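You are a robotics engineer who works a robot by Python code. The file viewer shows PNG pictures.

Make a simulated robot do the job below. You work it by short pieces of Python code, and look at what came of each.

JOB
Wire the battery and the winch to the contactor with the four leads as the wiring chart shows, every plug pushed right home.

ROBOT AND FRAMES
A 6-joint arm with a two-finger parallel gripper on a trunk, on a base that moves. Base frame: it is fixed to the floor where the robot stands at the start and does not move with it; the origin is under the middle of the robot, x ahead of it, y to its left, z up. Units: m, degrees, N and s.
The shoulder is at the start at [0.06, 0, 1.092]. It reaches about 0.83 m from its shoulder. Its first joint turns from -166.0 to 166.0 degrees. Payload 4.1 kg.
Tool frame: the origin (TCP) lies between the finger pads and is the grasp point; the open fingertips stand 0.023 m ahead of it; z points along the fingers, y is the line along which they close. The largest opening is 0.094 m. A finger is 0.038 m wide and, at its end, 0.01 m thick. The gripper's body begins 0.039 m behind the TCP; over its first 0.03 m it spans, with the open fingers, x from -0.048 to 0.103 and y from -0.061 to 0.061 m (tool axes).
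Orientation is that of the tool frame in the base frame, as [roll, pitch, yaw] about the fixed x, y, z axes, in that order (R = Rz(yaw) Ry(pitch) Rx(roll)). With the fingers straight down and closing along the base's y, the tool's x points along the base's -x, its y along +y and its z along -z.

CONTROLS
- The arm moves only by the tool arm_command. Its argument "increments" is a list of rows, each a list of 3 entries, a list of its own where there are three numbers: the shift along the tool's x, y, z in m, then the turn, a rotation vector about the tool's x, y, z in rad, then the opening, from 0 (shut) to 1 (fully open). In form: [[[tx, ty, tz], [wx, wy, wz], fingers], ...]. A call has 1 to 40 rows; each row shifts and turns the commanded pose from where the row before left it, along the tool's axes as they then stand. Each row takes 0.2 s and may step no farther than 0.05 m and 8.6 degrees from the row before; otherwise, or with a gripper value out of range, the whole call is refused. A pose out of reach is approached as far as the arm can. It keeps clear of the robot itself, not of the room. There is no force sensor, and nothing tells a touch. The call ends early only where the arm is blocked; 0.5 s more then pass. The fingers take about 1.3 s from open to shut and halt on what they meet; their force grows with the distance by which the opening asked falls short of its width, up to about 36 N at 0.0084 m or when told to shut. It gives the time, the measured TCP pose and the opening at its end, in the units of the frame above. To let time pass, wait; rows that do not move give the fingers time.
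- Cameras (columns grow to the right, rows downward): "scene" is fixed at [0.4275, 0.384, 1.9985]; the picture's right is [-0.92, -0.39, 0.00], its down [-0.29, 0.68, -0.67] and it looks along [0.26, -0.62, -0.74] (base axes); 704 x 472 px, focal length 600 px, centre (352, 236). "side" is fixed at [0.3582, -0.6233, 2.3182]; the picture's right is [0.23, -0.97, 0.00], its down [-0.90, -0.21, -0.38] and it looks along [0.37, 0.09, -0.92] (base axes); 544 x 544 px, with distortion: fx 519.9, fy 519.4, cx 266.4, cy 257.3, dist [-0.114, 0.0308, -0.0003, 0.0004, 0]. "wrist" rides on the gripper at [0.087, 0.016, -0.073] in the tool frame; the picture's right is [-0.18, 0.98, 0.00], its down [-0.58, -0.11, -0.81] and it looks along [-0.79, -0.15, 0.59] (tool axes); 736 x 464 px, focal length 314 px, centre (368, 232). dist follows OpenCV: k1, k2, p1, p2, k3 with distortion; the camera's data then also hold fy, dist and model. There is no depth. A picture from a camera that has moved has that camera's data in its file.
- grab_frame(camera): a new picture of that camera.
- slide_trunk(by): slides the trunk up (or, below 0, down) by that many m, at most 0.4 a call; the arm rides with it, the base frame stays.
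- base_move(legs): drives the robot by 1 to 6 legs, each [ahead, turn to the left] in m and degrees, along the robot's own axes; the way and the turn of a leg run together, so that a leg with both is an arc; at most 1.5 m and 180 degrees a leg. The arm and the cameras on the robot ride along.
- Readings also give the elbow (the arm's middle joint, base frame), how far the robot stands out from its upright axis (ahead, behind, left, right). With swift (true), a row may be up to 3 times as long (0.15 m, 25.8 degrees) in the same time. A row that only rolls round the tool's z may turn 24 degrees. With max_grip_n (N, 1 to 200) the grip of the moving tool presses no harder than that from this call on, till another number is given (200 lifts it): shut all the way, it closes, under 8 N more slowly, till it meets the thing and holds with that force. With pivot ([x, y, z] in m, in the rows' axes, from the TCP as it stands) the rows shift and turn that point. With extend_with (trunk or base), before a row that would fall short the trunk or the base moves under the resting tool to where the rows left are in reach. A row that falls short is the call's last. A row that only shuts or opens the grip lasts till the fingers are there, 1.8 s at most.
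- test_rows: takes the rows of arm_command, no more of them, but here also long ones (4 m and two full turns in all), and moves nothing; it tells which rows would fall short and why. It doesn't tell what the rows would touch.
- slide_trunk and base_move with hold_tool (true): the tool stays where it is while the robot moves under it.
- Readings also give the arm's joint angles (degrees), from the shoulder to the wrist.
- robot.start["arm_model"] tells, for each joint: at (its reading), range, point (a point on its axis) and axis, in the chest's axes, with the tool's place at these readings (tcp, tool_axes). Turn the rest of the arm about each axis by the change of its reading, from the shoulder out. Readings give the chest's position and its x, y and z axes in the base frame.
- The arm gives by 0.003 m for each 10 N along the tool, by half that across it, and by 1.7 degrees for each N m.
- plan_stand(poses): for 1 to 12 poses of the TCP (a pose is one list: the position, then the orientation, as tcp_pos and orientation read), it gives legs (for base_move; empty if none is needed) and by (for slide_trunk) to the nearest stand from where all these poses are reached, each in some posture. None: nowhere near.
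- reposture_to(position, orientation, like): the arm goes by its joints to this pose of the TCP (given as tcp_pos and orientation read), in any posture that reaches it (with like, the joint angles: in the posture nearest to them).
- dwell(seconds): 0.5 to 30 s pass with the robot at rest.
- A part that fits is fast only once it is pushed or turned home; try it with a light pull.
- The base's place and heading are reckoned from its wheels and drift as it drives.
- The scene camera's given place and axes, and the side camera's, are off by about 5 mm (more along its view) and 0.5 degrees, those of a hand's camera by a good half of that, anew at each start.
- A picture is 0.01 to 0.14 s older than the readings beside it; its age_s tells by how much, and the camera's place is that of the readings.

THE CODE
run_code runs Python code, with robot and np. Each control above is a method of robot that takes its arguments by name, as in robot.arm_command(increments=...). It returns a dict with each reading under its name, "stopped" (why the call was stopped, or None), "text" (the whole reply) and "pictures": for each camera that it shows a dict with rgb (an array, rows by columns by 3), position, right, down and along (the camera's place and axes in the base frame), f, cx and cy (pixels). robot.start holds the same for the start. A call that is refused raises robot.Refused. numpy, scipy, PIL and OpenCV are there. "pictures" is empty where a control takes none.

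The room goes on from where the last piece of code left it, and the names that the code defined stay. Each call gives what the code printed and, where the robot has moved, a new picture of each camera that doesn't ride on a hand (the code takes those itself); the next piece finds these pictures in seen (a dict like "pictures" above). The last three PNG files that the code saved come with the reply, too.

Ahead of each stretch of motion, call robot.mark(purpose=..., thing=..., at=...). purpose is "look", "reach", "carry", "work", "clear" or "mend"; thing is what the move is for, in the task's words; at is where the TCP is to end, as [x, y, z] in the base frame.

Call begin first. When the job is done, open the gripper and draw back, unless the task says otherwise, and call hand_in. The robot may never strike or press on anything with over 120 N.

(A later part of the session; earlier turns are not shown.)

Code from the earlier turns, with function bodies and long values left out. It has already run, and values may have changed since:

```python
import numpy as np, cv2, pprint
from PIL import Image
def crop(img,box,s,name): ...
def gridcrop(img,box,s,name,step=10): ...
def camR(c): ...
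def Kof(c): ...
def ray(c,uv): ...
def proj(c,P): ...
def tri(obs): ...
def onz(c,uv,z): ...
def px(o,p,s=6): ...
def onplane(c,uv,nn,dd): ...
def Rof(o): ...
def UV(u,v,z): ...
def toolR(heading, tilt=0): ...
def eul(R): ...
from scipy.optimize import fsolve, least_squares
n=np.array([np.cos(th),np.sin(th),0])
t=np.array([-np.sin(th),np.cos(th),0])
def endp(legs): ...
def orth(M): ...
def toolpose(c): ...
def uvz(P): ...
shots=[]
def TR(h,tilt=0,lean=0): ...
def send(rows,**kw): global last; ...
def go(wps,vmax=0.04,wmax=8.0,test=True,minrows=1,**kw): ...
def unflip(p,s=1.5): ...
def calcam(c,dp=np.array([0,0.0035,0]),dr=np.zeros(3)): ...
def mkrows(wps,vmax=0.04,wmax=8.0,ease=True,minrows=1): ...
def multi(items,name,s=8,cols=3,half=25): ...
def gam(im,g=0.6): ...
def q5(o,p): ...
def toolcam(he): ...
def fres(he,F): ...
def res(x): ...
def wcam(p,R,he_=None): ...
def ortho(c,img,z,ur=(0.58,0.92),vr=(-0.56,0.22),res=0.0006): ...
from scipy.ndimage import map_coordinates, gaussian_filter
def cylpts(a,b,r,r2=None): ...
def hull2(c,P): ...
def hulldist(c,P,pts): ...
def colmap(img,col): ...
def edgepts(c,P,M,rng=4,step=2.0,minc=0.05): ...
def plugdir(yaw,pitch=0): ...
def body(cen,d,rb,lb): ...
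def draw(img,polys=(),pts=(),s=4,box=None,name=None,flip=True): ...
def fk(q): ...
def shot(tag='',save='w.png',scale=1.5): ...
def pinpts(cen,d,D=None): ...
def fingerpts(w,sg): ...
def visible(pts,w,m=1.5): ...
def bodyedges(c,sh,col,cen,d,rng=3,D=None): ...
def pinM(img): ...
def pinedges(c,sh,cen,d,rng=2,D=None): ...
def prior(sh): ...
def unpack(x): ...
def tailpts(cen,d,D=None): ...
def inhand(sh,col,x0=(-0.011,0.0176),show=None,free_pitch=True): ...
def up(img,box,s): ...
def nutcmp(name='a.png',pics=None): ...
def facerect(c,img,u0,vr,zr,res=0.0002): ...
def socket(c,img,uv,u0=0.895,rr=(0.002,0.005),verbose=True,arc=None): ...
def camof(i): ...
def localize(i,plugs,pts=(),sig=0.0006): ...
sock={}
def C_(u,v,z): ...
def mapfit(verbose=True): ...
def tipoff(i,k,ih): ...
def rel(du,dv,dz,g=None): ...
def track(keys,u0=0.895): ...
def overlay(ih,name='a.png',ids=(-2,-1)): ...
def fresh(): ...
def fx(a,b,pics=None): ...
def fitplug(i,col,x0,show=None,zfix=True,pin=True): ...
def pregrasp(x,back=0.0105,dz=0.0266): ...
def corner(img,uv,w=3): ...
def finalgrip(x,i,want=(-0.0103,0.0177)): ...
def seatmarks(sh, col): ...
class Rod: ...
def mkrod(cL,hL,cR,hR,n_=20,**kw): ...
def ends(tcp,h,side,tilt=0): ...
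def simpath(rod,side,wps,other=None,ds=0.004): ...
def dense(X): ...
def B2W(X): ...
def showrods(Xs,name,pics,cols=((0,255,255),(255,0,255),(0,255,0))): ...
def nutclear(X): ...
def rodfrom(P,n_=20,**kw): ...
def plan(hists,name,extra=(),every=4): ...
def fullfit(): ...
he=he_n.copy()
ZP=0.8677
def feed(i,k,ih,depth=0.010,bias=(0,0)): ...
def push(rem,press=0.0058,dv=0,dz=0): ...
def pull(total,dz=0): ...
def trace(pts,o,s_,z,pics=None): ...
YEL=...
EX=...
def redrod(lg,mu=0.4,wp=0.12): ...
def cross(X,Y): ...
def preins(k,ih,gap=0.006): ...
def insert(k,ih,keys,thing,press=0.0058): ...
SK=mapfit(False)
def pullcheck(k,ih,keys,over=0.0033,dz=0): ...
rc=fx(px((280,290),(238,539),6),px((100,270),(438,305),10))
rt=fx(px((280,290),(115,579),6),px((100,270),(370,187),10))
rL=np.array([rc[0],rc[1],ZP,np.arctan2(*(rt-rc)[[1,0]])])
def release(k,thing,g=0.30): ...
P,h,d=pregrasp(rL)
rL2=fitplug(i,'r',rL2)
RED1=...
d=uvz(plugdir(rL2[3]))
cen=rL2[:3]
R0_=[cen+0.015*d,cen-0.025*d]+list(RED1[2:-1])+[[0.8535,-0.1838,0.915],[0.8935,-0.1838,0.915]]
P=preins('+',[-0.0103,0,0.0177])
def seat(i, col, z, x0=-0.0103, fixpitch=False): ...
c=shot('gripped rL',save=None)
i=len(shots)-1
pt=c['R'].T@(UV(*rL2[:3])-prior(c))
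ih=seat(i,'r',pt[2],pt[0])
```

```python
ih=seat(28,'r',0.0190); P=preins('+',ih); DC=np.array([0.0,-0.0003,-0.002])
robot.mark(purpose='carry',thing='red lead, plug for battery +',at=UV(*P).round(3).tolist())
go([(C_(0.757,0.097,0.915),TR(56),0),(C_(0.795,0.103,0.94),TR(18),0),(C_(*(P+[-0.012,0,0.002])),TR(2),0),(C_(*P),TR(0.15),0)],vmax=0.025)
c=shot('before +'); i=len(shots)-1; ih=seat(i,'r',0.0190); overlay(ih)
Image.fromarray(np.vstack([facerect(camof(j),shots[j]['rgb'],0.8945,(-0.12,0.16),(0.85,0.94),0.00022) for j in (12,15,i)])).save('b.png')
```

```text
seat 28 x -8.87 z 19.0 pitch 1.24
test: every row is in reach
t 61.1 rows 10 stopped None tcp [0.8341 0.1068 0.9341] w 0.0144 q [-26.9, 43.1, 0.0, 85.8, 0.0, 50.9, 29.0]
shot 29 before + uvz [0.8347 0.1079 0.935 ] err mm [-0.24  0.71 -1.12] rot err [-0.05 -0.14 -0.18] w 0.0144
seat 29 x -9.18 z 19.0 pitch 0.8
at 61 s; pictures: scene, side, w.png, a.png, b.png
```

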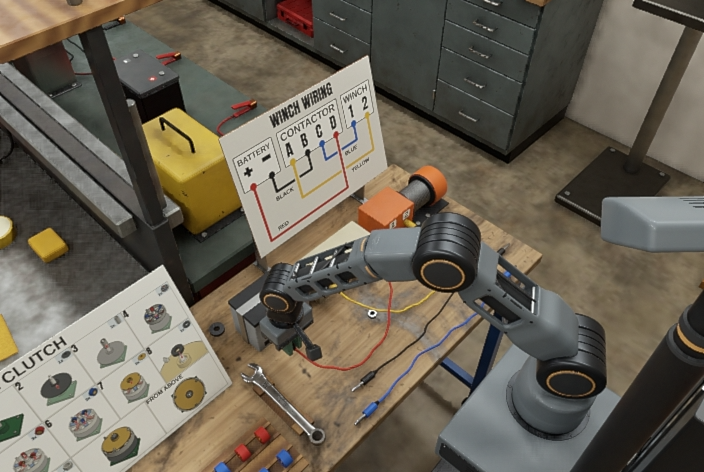

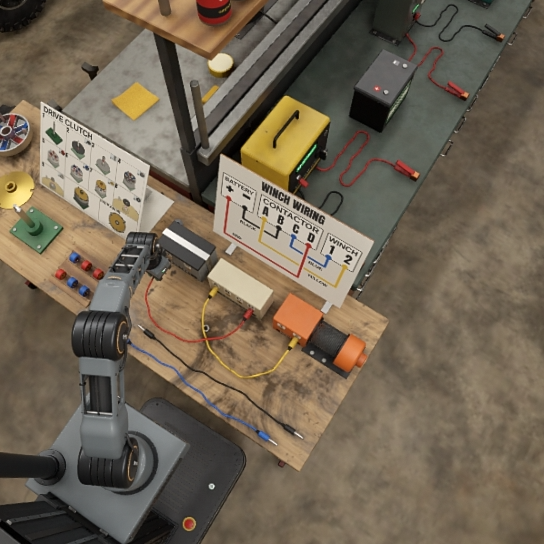

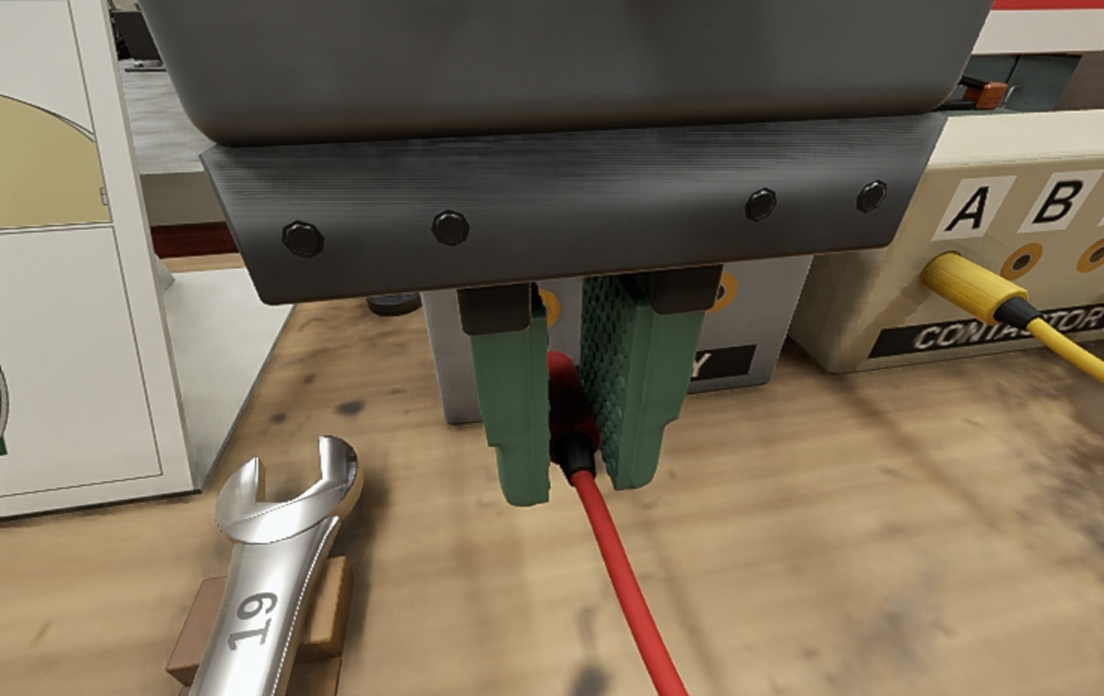

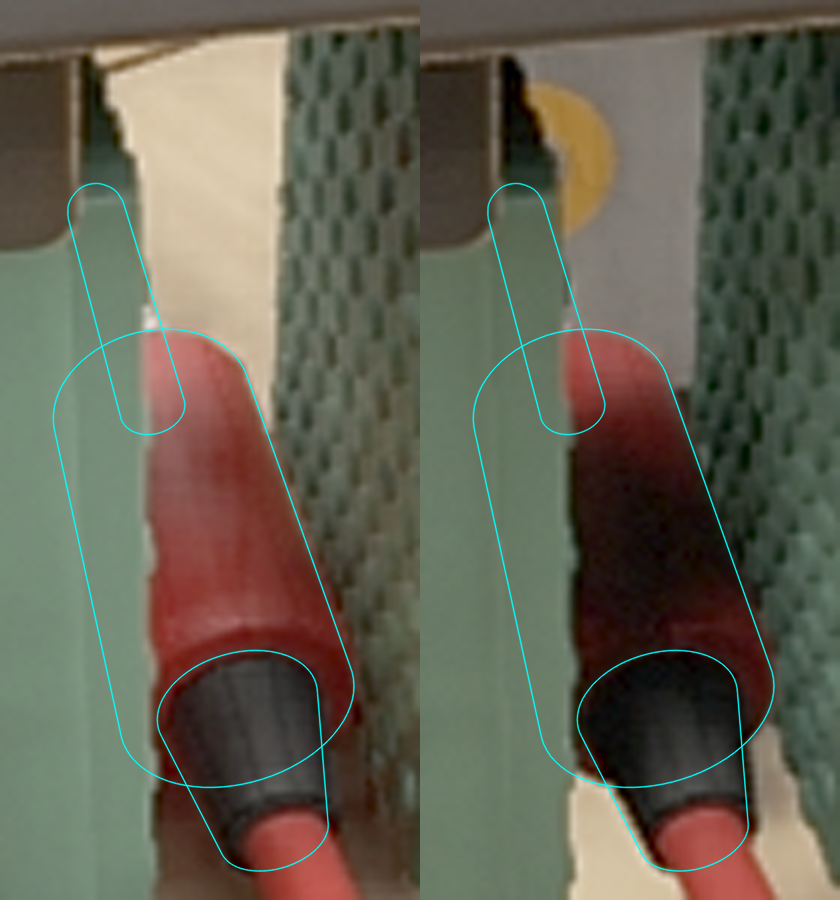

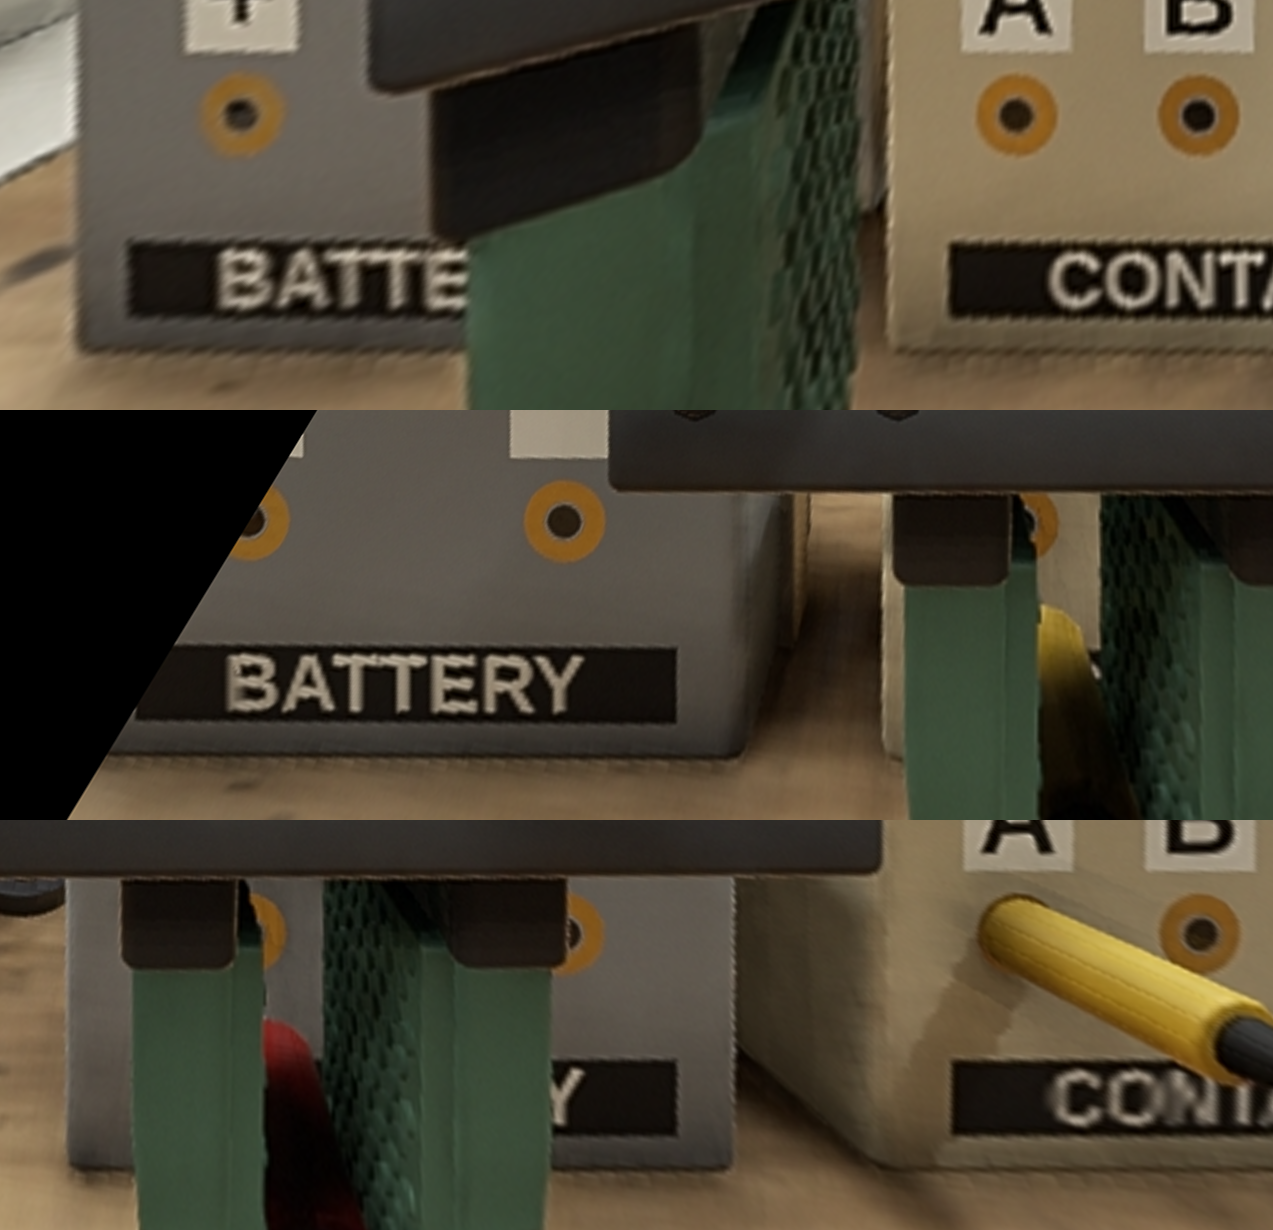

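```python
def ringarc(c,img,P0,arc=(-55,70),u0=0.8942,r=0.009):
    f=img.astype(float)+1; M=(f[...,0]-f[...,2])/(f[...,0]+20); P=UV(u0,P0[1],P0[2]); rs=np.arange(0.0065,0.012,0.00005); Z=np.array([0,0,1.])
    for it in range(3):
        pts=[]
        for a in np.radians(np.arange(arc[0],arc[1],5)):
            d=-np.cos(a)*t+np.sin(a)*Z; xy=proj(c,P+np.outer(rs,d)); v=map_coordinates(M,[xy[:,1],xy[:,0]],order=1)
            g_=v[:-16]-v[16:]; j=np.argmax(g_); ww=np.clip(g_-0.6*g_[j],0,None); ww[abs(np.arange(len(g_))-j)>14]=0
            if g_[j]>0.05: pts.append((ww@rs[8:-8])/ww.sum()*np.array([-np.cos(a),np.sin(a)]))
        pts=np.array(pts); s=least_squares(lambda x:(np.linalg.norm(pts-x[:2],axis=1)-r)*1000,[0,0],loss='soft_l1',f_scale=0.1,x_scale=1e-3); P=P+s.x[0]*t+s.x[1]*Z
    print(' ring',uvz(P).round(4),'rms',np.std(s.fun).round(2),'mean',np.mean(s.fun).round(2),len(pts)); return proj(c,P)
ringarc(camof(15),shots[15]['rgb'],SK['-'],(-180,180)); ringarc(camof(15),shots[15]['rgb'],SK['-'],(-55,70)); socket(camof(15),shots[15]['rgb'],sock[15,'-'],0.8942)
sock[15,'+']=ringarc(camof(15),shots[15]['rgb'],SK['+'],(-100,50),r=0.00905)
_track=track
def track(keys,u0=0.895):
    i=len(shots)-1; c=camof(i)
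    for k in keys:
        if k.endswith('~'): sock[i,k[0]]=ringarc(c,shots[i]['rgb'],SK[k[0]],r=0.00905)
        else: _track([k])
track(['+~','-~','B']); SK=mapfit(); ih=np.array([-0.0085,0,0.0184,0.]); e=tipoff(29,'+',ih)
print('direct',(1000*(uvz(shots[29]['true']+shots[29]['R']@[ih[0]-0.0447,0,ih[2]])-uvz(onplane(camof(29),sock[29,'+'],n,SK['+'][0])))).round(2))
```

```text
ring [0.8942 0.0357 0.9158] rms 0.06 mean -0.0 72
 ring [0.8942 0.0358 0.9159] rms 0.03 mean 0.0 25
 socket [0.8942 0.0358 0.9157] r 3.62 rms 0.07
 ring [0.8942 0.1052 0.9163] rms 0.05 mean 0.01 30
 ring [0.8942 0.1061 0.9153] rms 0.06 mean 0.01 25
 ring [0.8942 0.0365 0.9152] rms 0.09 mean 0.0 25
 socket [ 0.895  -0.1049  0.9145] r 3.57 rms 0.14
{'+': [0.8947, 0.1063, 0.9151], '-': [0.8945, 0.0362, 0.9151], '1': [0.8934, -0.2837, 0.9151], '2': [0.8932, -0.3336, 0.9151], 'A': [0.8941, -0.0639, 0.9151], 'B': [0.894, -0.1038, 0.9151], 'C': [0.8938, -0.1439, 0.9151], 'D': [0.8937, -0.1838, 0.9151]} slope deg 0.2 max res 4.0
24 [ 0.8695 -0.1839  0.9341] true-prior [-0.05 -0.19 -0.39] true-cmd [-6.5   0.23 -0.56]
25 [ 0.8692 -0.1839  0.9335] true-prior [-0.22 -0.46  0.09] true-cmd [ 3.11  0.25 -0.91]
29 [0.834  0.1075 0.9349] true-prior [-0.38  0.15  0.3 ] true-cmd [-0.93  0.31 -1.27]
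tip-socket mm [-7.47  1.58  1.46] front-socket [-37.17   1.4    1.39] dir deg [0.33 0.14]
direct [-7.47  1.66  1.49]
at 61 s; pictures: none, as the robot has not moved
```

```python
insert('+',ih,['-~','B'],'red plug into battery socket +')
overlay(ih,ids=(-3,-2,-1))
```

```text
t 62.4 rows 5 stopped None tcp [0.8524 0.1039 0.932 ] w 0.0144 q [-25.7, 45.8, 0.0, 81.2, 0.0, 53.0, 27.9]
shot 30 in + uvz [0.8509 0.1062 0.9332] err mm [-1.5   0.61 -1.48] rot err [ 0.03 -0.05 -0.15] w 0.0144
 ring [0.8942 0.036  0.9143] rms 0.07 mean -0.0 25
 socket [ 0.895  -0.1058  0.9135] r 3.63 rms 0.13
tip-socket mm [10.28 -0.73 -0.  ] front-socket [-19.42  -0.89  -0.03] dir deg [0.3  0.05]
lag change mm 0.2719386380640627
t 63.9 rows 7 stopped None tcp [0.8724 0.1061 0.9336] w 0.0144 q [-24.8, 49.4, 0.0, 74.5, 0.0, 56.6, 27.3]
shot 31 home + uvz [0.8726 0.1061 0.9329] err mm [-5.03 -0.13 -1.44] rot err [0.2  0.42 0.2 ] w 0.0144
 ring [0.8942 0.0371 0.9152] rms 0.09 mean -0.01 25
Traceback (most recent call last):
  File "code56", line 19, in track
    else: _track([k])
          ~~~~~~^^^^^
  File "code25", line 9, in track
    uv=proj(c,UV(*SK[k])); sock[i,k]=socket(c,sh['rgb'],uv,u0,verbose=True)
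                                     ~~~~~~^^^^^^^^^^^^^^^^^^^^^^^^^^^^^^^^
  File "code22", line 16, in socket
    pts=np.array(pts); s=least_squares(lambda x:(np.linalg.norm(pts-x[:2],axis=1)-x[2])*1000,[0,0,0.003],loss='soft_l1',f_scale=0.1,x_scale=1e-3)
                         ~~~~~~~~~~~~~^^^^^^^^^^^^^^^^^^^^^^^^^^^^^^^^^^^^^^^^^^^^^^^^^^^^^^^^^^^^^^^^^^^^^^^^^^^^^^^^^^^^^^^^^^^^^^^^^^^^^^^^^^^
  File "code22", line 16, in <lambda>
    pts=np.array(pts); s=least_squares(lambda x:(np.linalg.norm(pts-x[:2],axis=1)-x[2])*1000,[0,0,0.003],loss='soft_l1',f_scale=0.1,x_scale=1e-3)
                                                                ~~~^~~~~~
ValueError: operands could not be broadcast together with shapes (0,) (2,)
at 64 s; pictures: scene, side, w.png
```

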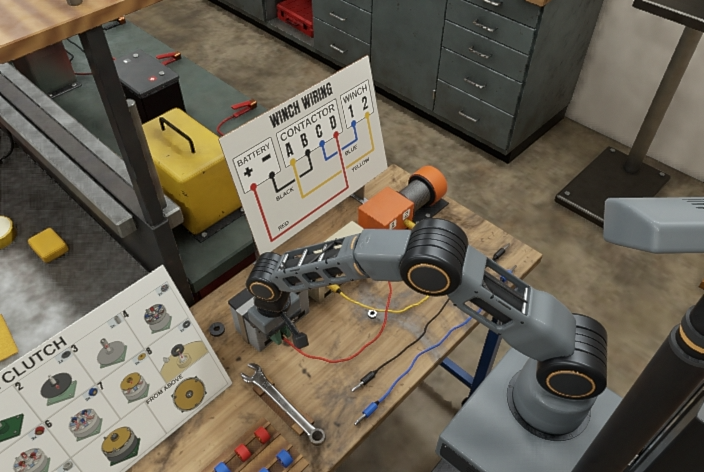

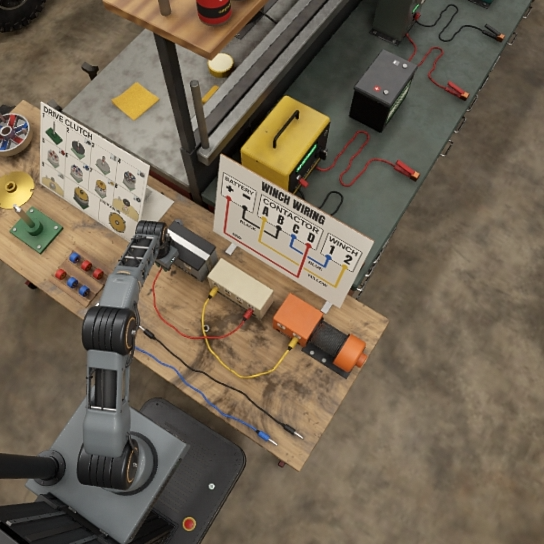

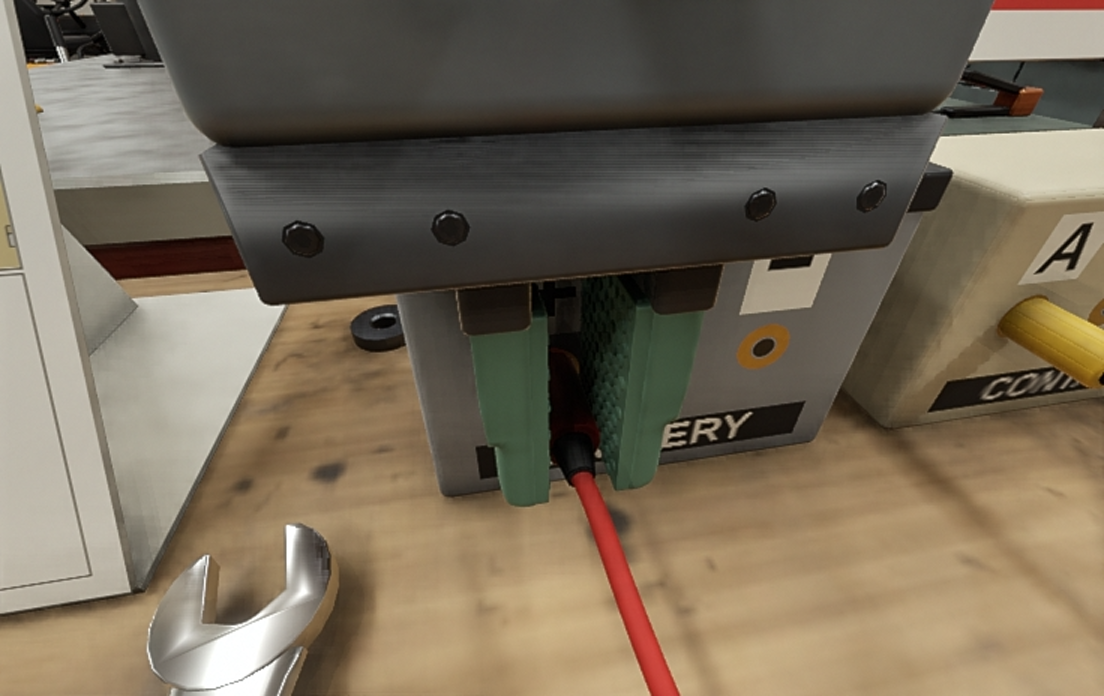

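```python
track(['-']); SK=mapfit(False); e=tipoff(31,'+',ih); print('true-cmd',(1000*uvz(shots[31]['true']-shots[31]['cmd'][0])).round(2)); seat(31,'r',0.0184); overlay(ih,ids=(-3,-2,-1))
```

```text
socket [0.895  0.036  0.9144] r 3.6 rms 0.08
tip-socket mm [30.8  -0.51 -0.35] front-socket [ 1.1  -0.49 -0.14] dir deg [-0.05 -0.41]
true-cmd [-5.18 -0.38 -0.89]
seat 31 x -9.62 z 18.4 pitch 4.47
at 64 s; pictures: a.png
```

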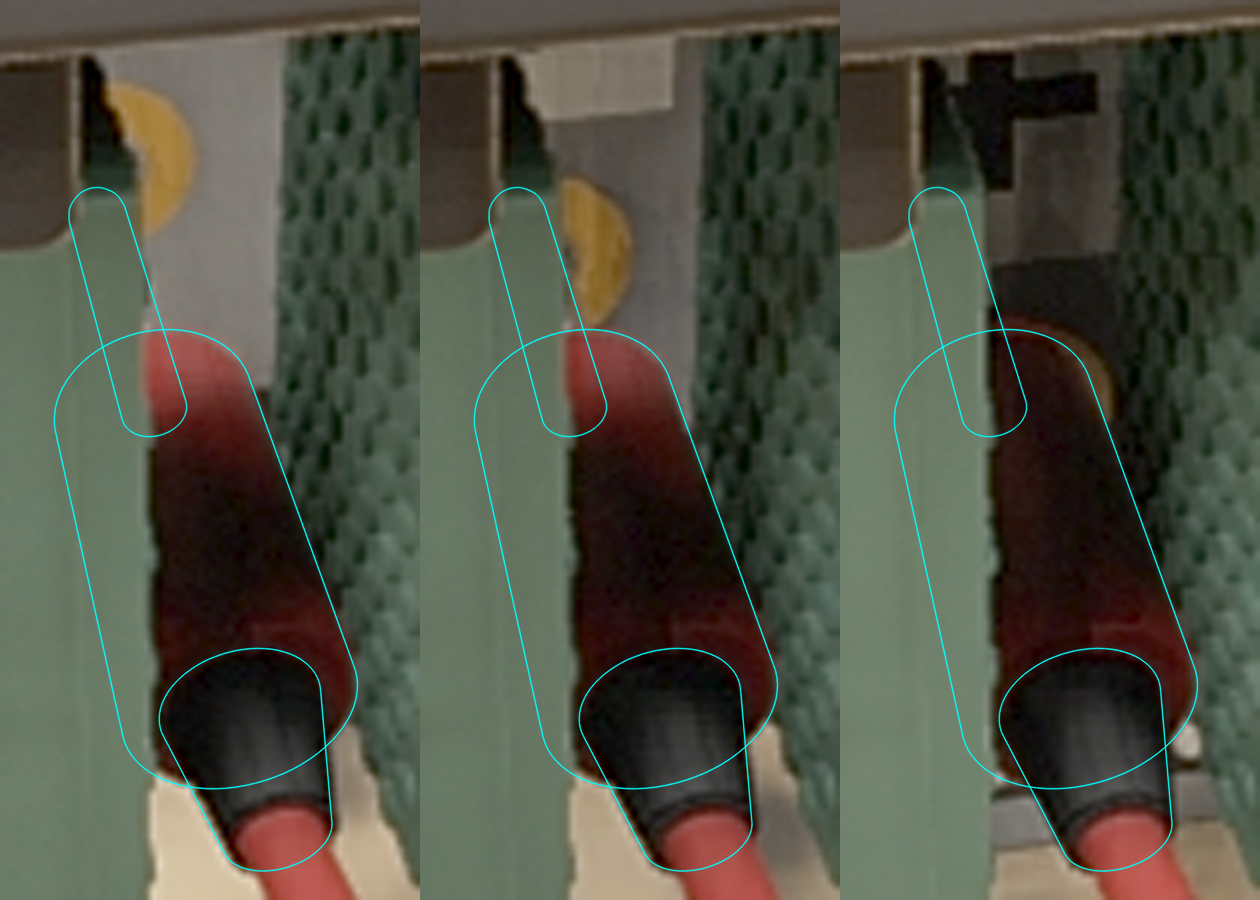

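```python
pullcheck('+',ih,['-'])
F_=fresh(); gridcrop(F_['side']['rgb'],(130,270,320,460),6,'b.png'); gridcrop(F_['scene']['rgb'],(280,270,460,430),6,'c.png')
```

```text
t 64.8 rows 4 stopped None tcp [0.8711 0.1066 0.9327] w 0.0144 q [-25.0, 48.5, 0.0, 76.3, -0.3, 54.7, 27.5]
shot 32 pull + uvz [0.8727 0.1061 0.9331] err mm [ 3.54 -0.16 -1.28] rot err [-0.08 -0.53  0.02] w 0.0144
 socket [0.895  0.0364 0.9146] r 3.6 rms 0.09
tip-socket mm [30.31 -0.23  0.1 ] front-socket [ 0.61 -0.29 -0.17] dir deg [0.13 0.53]
true-cmd [ 2.56 -0.26 -1.34]
at 65 s; pictures: scene, side, a.png, b.png, c.png
```

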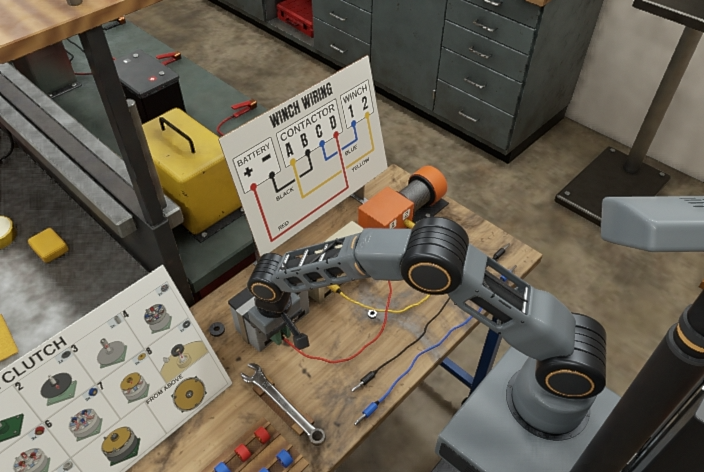

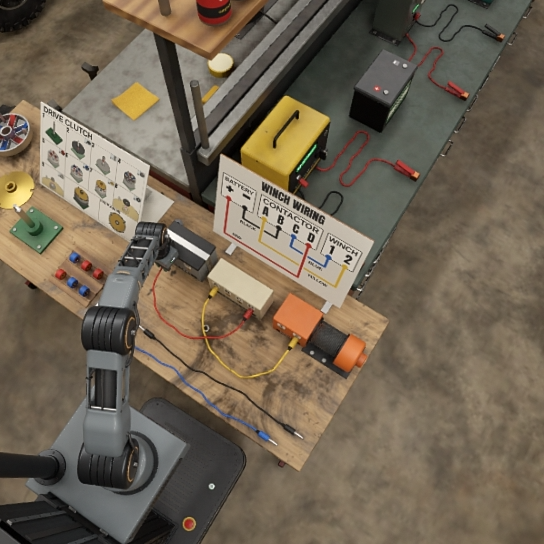

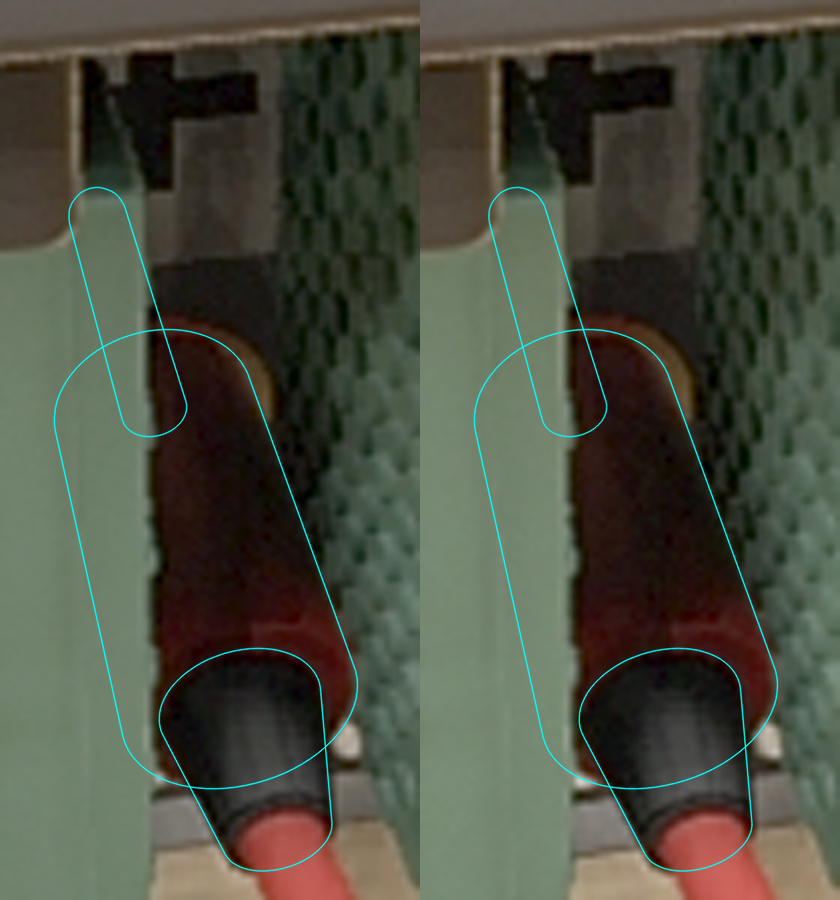

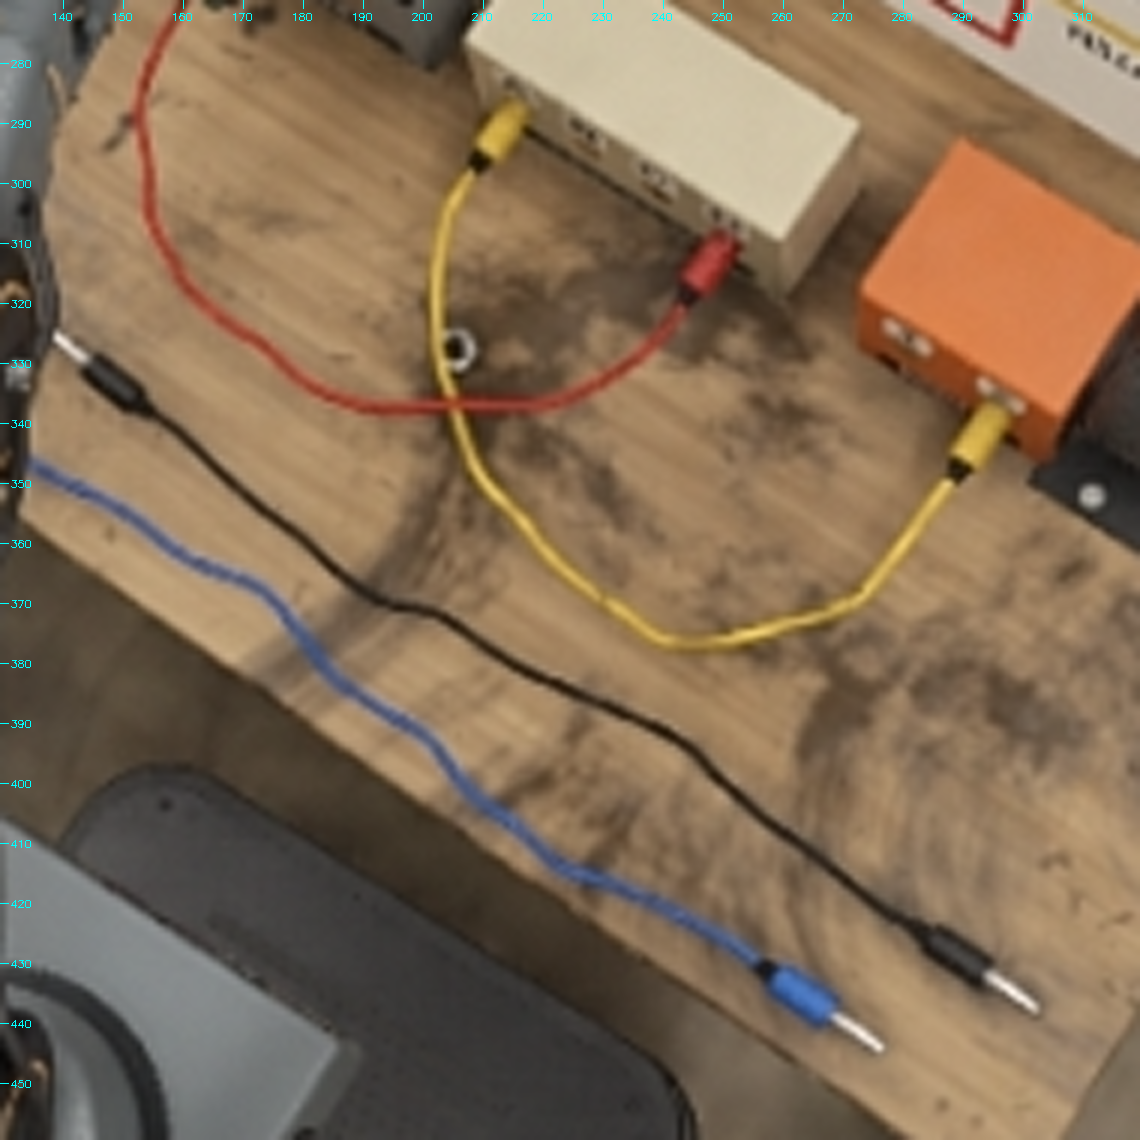

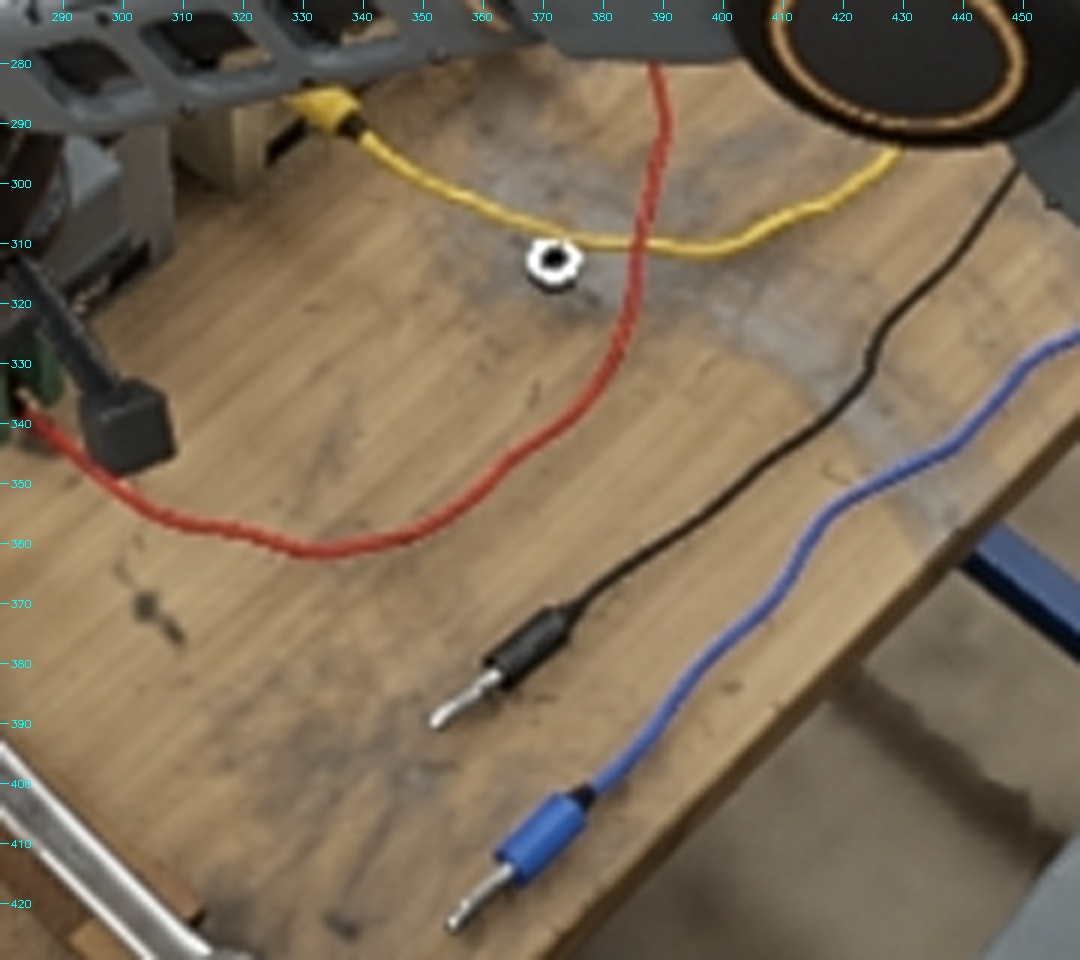

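```python
REDF=trace([(175,25),(142,110),(150,210),(190,295),(265,350),(350,403),(450,405),(550,403),(630,365),(688,295)],(130,270),6,[0.908,0.895,0.875,0.865,0.865,0.872,0.885,0.895,0.906,0.914]); print(REDF.round(3))
BLU=trace([(30,465),(120,510),(190,560),(260,585),(335,680),(420,735),(480,805),(560,870),(660,905),(765,970),(883,1050)],(130,270),6,0.863); BLU=np.r_[[[0.633,0.123,0.867]],BLU]
kc=fx(px((280,270),(527,647),6),px((130,270),(113,381),6)); print(kc)
EX=[(YEL,(230,200,0)),(REDF,(255,150,150)),(BLU,(100,100,255)),EX[-1]]
P=preins('-',[-0.0103,0,0.0177]); KK={}
pathK=[(0.684,0.021,0.885,90),(0.69,0.019,0.92,80),(0.74,0.022,0.96,42),(0.80,0.032,0.955,10),(*(P+[-0.012,0,0.004]),2),(*P,0),(0.869,0.036,0.933,0)]
for lg,nm in ((0.085,'a.png'),(0.11,'b.png')):
    rod=mkrod([0.684,0.031,ZP],90,[0.6822,-0.4488,ZP],-90,lg=lg,mu=0.4,wp=0.12)
    h_=simpath(rod,'L',pathK); KK[lg]=rod
    print(lg,min(nutclear(X) for X in h_),rod.X[-2:].round(3),[cross(X,REDF)+cross(X,YEL) for X in h_[::6]]); plan([h_],nm,EX,every=6)
```

```text
[[ 0.834  0.102  0.908]
 [ 0.792  0.093  0.895]
 [ 0.757  0.066  0.875]
 [ 0.735  0.026  0.865]
 [ 0.734 -0.021  0.865]
 [ 0.735 -0.072  0.872]
 [ 0.758 -0.115  0.885]
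 [ 0.784 -0.156  0.895]
 [ 0.817 -0.179  0.906]
 [ 0.859 -0.184  0.914]]
[0.68378165 0.0325268  0.86550104]
0.085 0.03620084872966084 [[ 0.683 -0.324  0.868]
 [ 0.679 -0.363  0.868]] [[], [], [], [], [(0.02, 77), (0.02, 77)], [(0.01, 74)], [(-0.0, 59)], [(-0.02, 38)], [(-0.03, 13)], [(-0.06, -1), (-0.07, -3)], [(-0.08, -11)]]
0.11 0.04977056126713282 [[ 0.675 -0.314  0.868]
 [ 0.671 -0.354  0.868]] [[], [], [], [], [(0.02, 77), (0.02, 77)], [(0.01, 75)], [(0.0, 65)], [(-0.0, 51)], [(-0.01, 28)], [(-0.04, 12)], [(-0.06, 0), (-0.06, -1)]]
at 65 s; pictures: a.png, b.png
```

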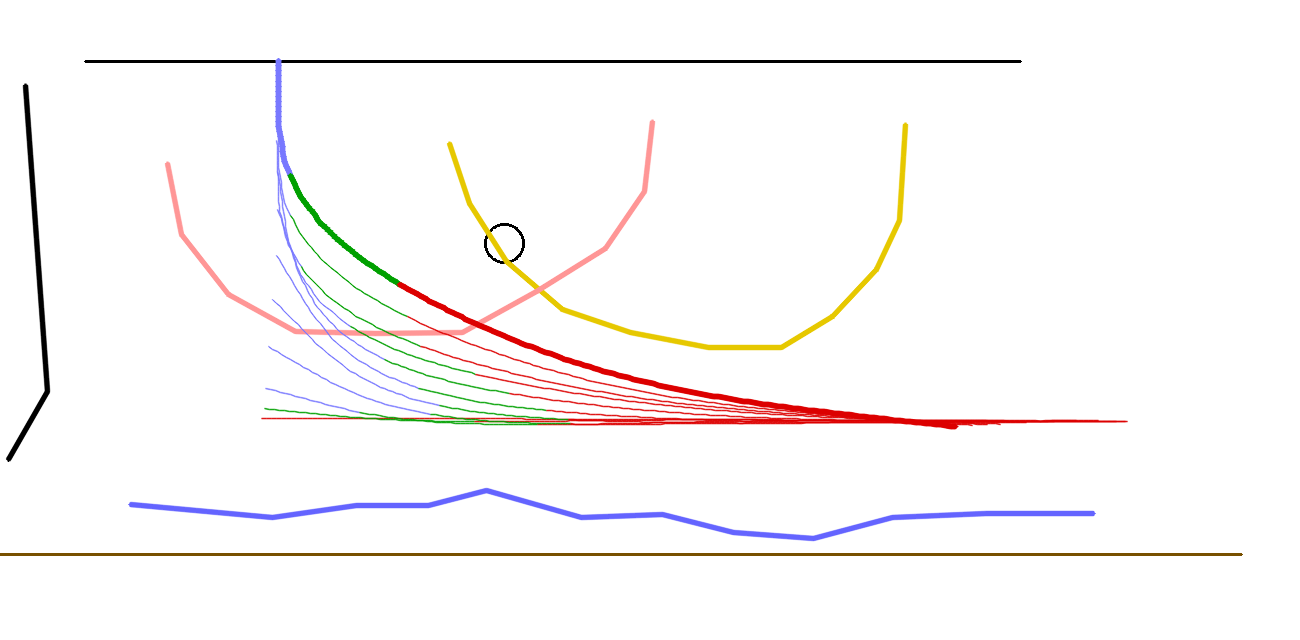

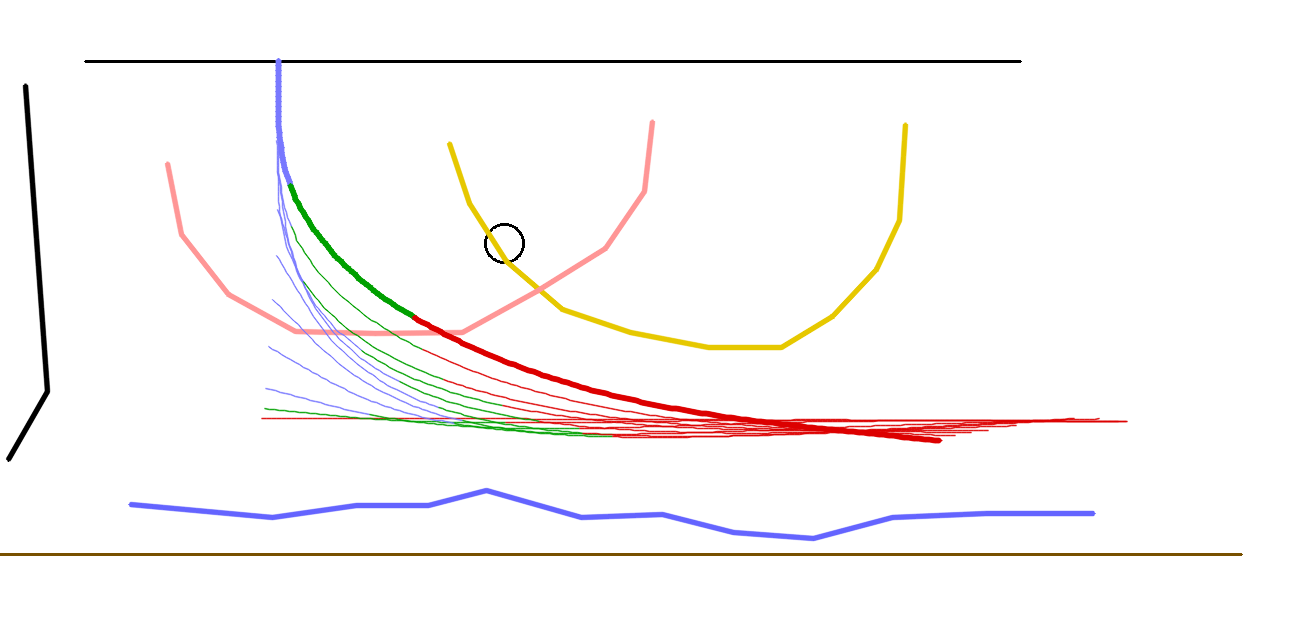

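```python
release('+','red plug in battery socket +')
kL=np.array([0.6835,0.0318,ZP,np.radians(89.5)]); P,h,d=pregrasp(kL,back=0.011)
robot.mark(purpose='reach',thing='black lead, left plug',at=UV(*(P-[0,0,0.009])).round(3).tolist())
DC=np.array([0.001,0.0005,-0.002])
go([(C_(0.863,0.105,0.966),TR(0),0.30),(C_(0.80,0.07,0.982),TR(30),0.42),(C_(*(P+[0.012,0.003,0.055])),TR(h-6),0.42),(C_(*(P+[0,0,0.018])),TR(h),0.42),(C_(*P),TR(h),0.42)],vmax=0.04)
c=shot('round kL'); i=len(shots)-1
kL2=fitplug(i,'k',kL,'a.png')
```

```text
t 65.7 rows 2 stopped None tcp [0.8715 0.1089 0.9318] w 0.0285 q [-25.1, 48.9, 0.0, 75.6, -0.2, 55.4, 27.5]
test: every row is in reach
t 69.1 rows 15 stopped None tcp [0.6844 0.0211 0.8946] w 0.0394 q [-26.7, 25.6, 0.0, 127.8, -0.3, 26.4, -60.1]
shot 33 round kL uvz [0.6826 0.0208 0.8967] err mm [0.21 0.5  0.42] rot err [ 0.21  0.03 -0.13] w 0.0394
plug [0.6821 0.0301 0.8677] yaw 85.83 in tool [-9.12  1.51 27.96] yaw in tool -3.8 med 0.79
at 69 s; pictures: scene, side, w.png, a.png
```

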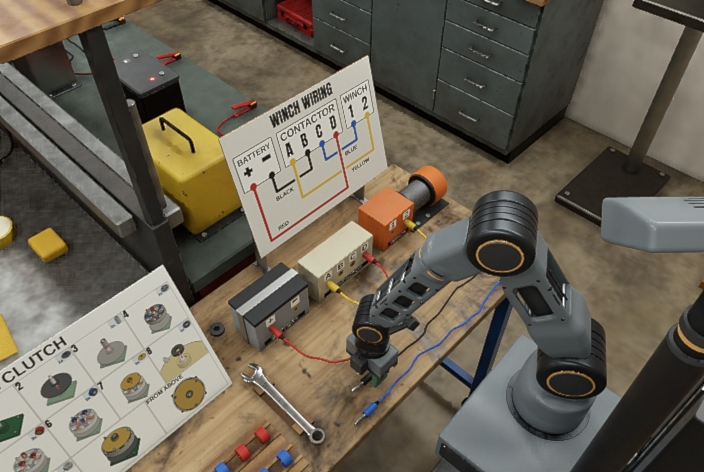

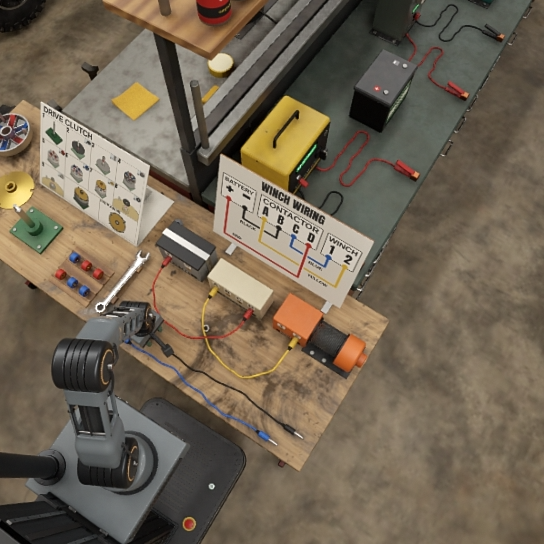

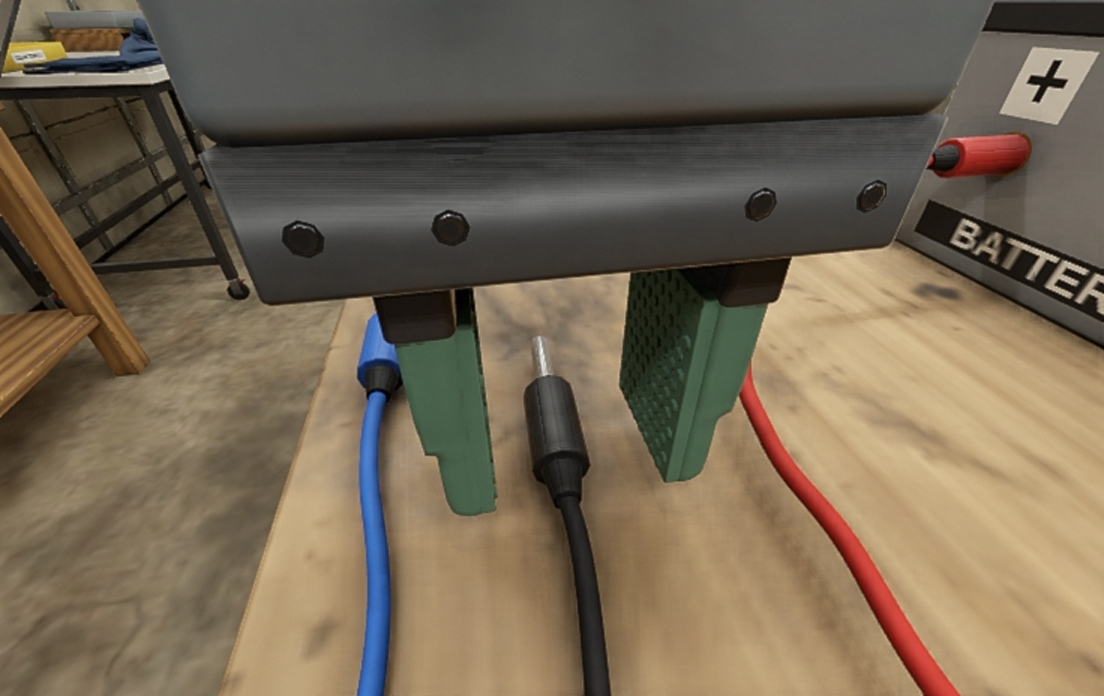

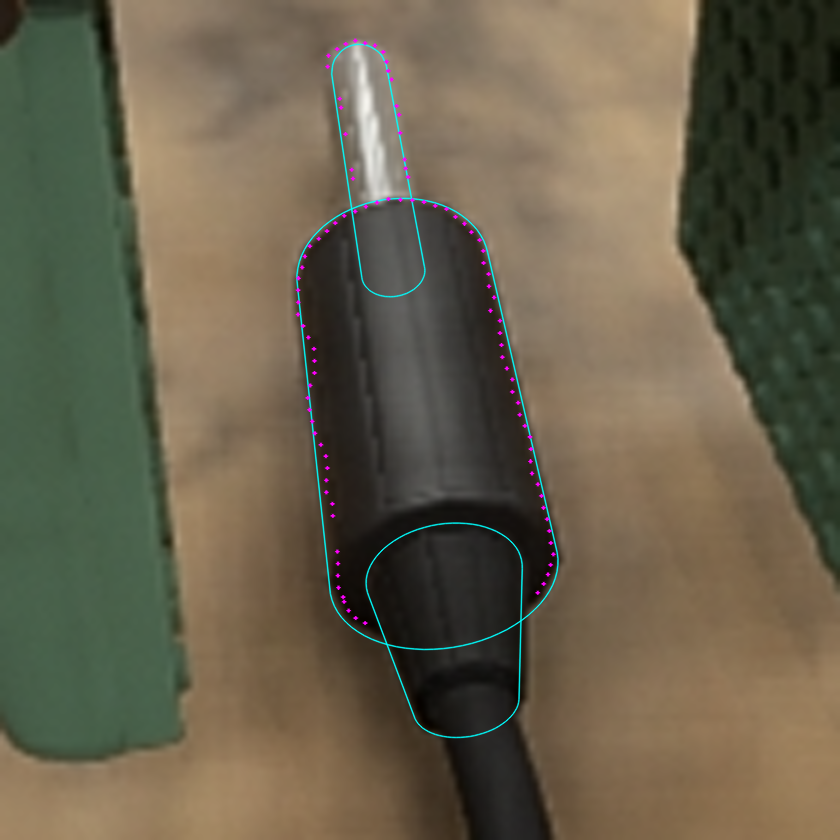

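```python
def patchobs(i,ref,v,z,hv,hz,u0=None,search=0.004,res=0.0002):
    u0=u0 or 0.8945+0.0035*(v+0.1)
    g=lambda j,m:cv2.GaussianBlur(cv2.cvtColor(facerect(camof(j),shots[j]['rgb'],u0,(v-hv-m,v+hv+m),(z-hz-m,z+hz+m),res),cv2.COLOR_RGB2GRAY).astype(np.float32),(0,0),1.5)
    T_,I_=g(ref,0),g(i,search); Rm=cv2.matchTemplate(I_,T_,cv2.TM_CCOEFF_NORMED); y,x=np.unravel_index(Rm.argmax(),Rm.shape)
    sub=lambda a,b,c_:0.5*(a-c_)/(a-2*b+c_)
    dx=x+sub(*Rm[y,x-1:x+2])-search/res; dy=y+sub(*Rm[y-1:y+2,x])-search/res
    print(' patch',v,'shift mm',round(-dx*res*1000,2),round(-dy*res*1000,2),'ncc',Rm.max().round(2))
    return np.array([u0,v,z]),proj(camof(i),UV(u0,v-dx*res,z-dy*res))
o1=patchobs(33,15,0.095,0.879,0.016,0.012); o2=patchobs(33,12,0.106,0.941,0.015,0.013)
localize(33,[],[o1,o2],sig=0.0008); kL2=fitplug(33,'k',kL)
finalgrip(kL2,33,want=(-0.0105,0.0177))
c=shot('gripped kL',save=None); i=len(shots)-1
o1=patchobs(i,15,0.095,0.879,0.016,0.012); o2=patchobs(i,12,0.106,0.941,0.015,0.013); localize(i,[],[o1,o2],sig=0.0008)
pt=c['R'].T@(UV(*kL2[:3])-c['true']); print('plug in tool',pt*1000); ih=seat(i,'k',pt[2],pt[0],fixpitch=True); overlay(ih,ids=(i,))
```

```text
patch 0.095 shift mm -0.16 -1.19 ncc 0.94
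 patch 0.106 shift mm -0.69 -0.41 ncc 0.95
33 true [0.6838 0.0217 0.8962] true-cam [ 1.19  0.85 -0.54] true-tcp [-0.57  0.51  1.58] true-cmd [ 1.4   1.35 -0.12]
plug [0.6826 0.0314 0.8677] yaw 85.89 in tool [-9.76  1.39 28.47] yaw in tool -3.73 med 0.88
final shift [ 0.74  1.39 10.77] yaw 3.73
t 70.8 rows 3 stopped None tcp [0.6805 0.0213 0.8859] w 0.0144 q [-26.8, 27.2, 0.0, 128.1, -0.4, 24.5, -56.3]
shot 34 gripped kL uvz [0.6815 0.0197 0.8857] err mm [0.47 0.13 0.22] rot err [ 0.22  0.15 -0.31] w 0.0144
 patch 0.095 shift mm 0.31 -0.2 ncc 0.94
 patch 0.106 shift mm -0.13 0.74 ncc 0.97
34 true [0.6814 0.0208 0.8853] true-cam [-0.04  1.12 -0.41] true-tcp [ 0.96 -0.47 -0.57] true-cmd [ 0.43  1.26 -0.2 ]
plug in tool [-10.67611653  -0.34974176  17.61067718]
seat 34 x -10.72 z 17.61 pitch 0.0
at 71 s; pictures: scene, side, a.png
```

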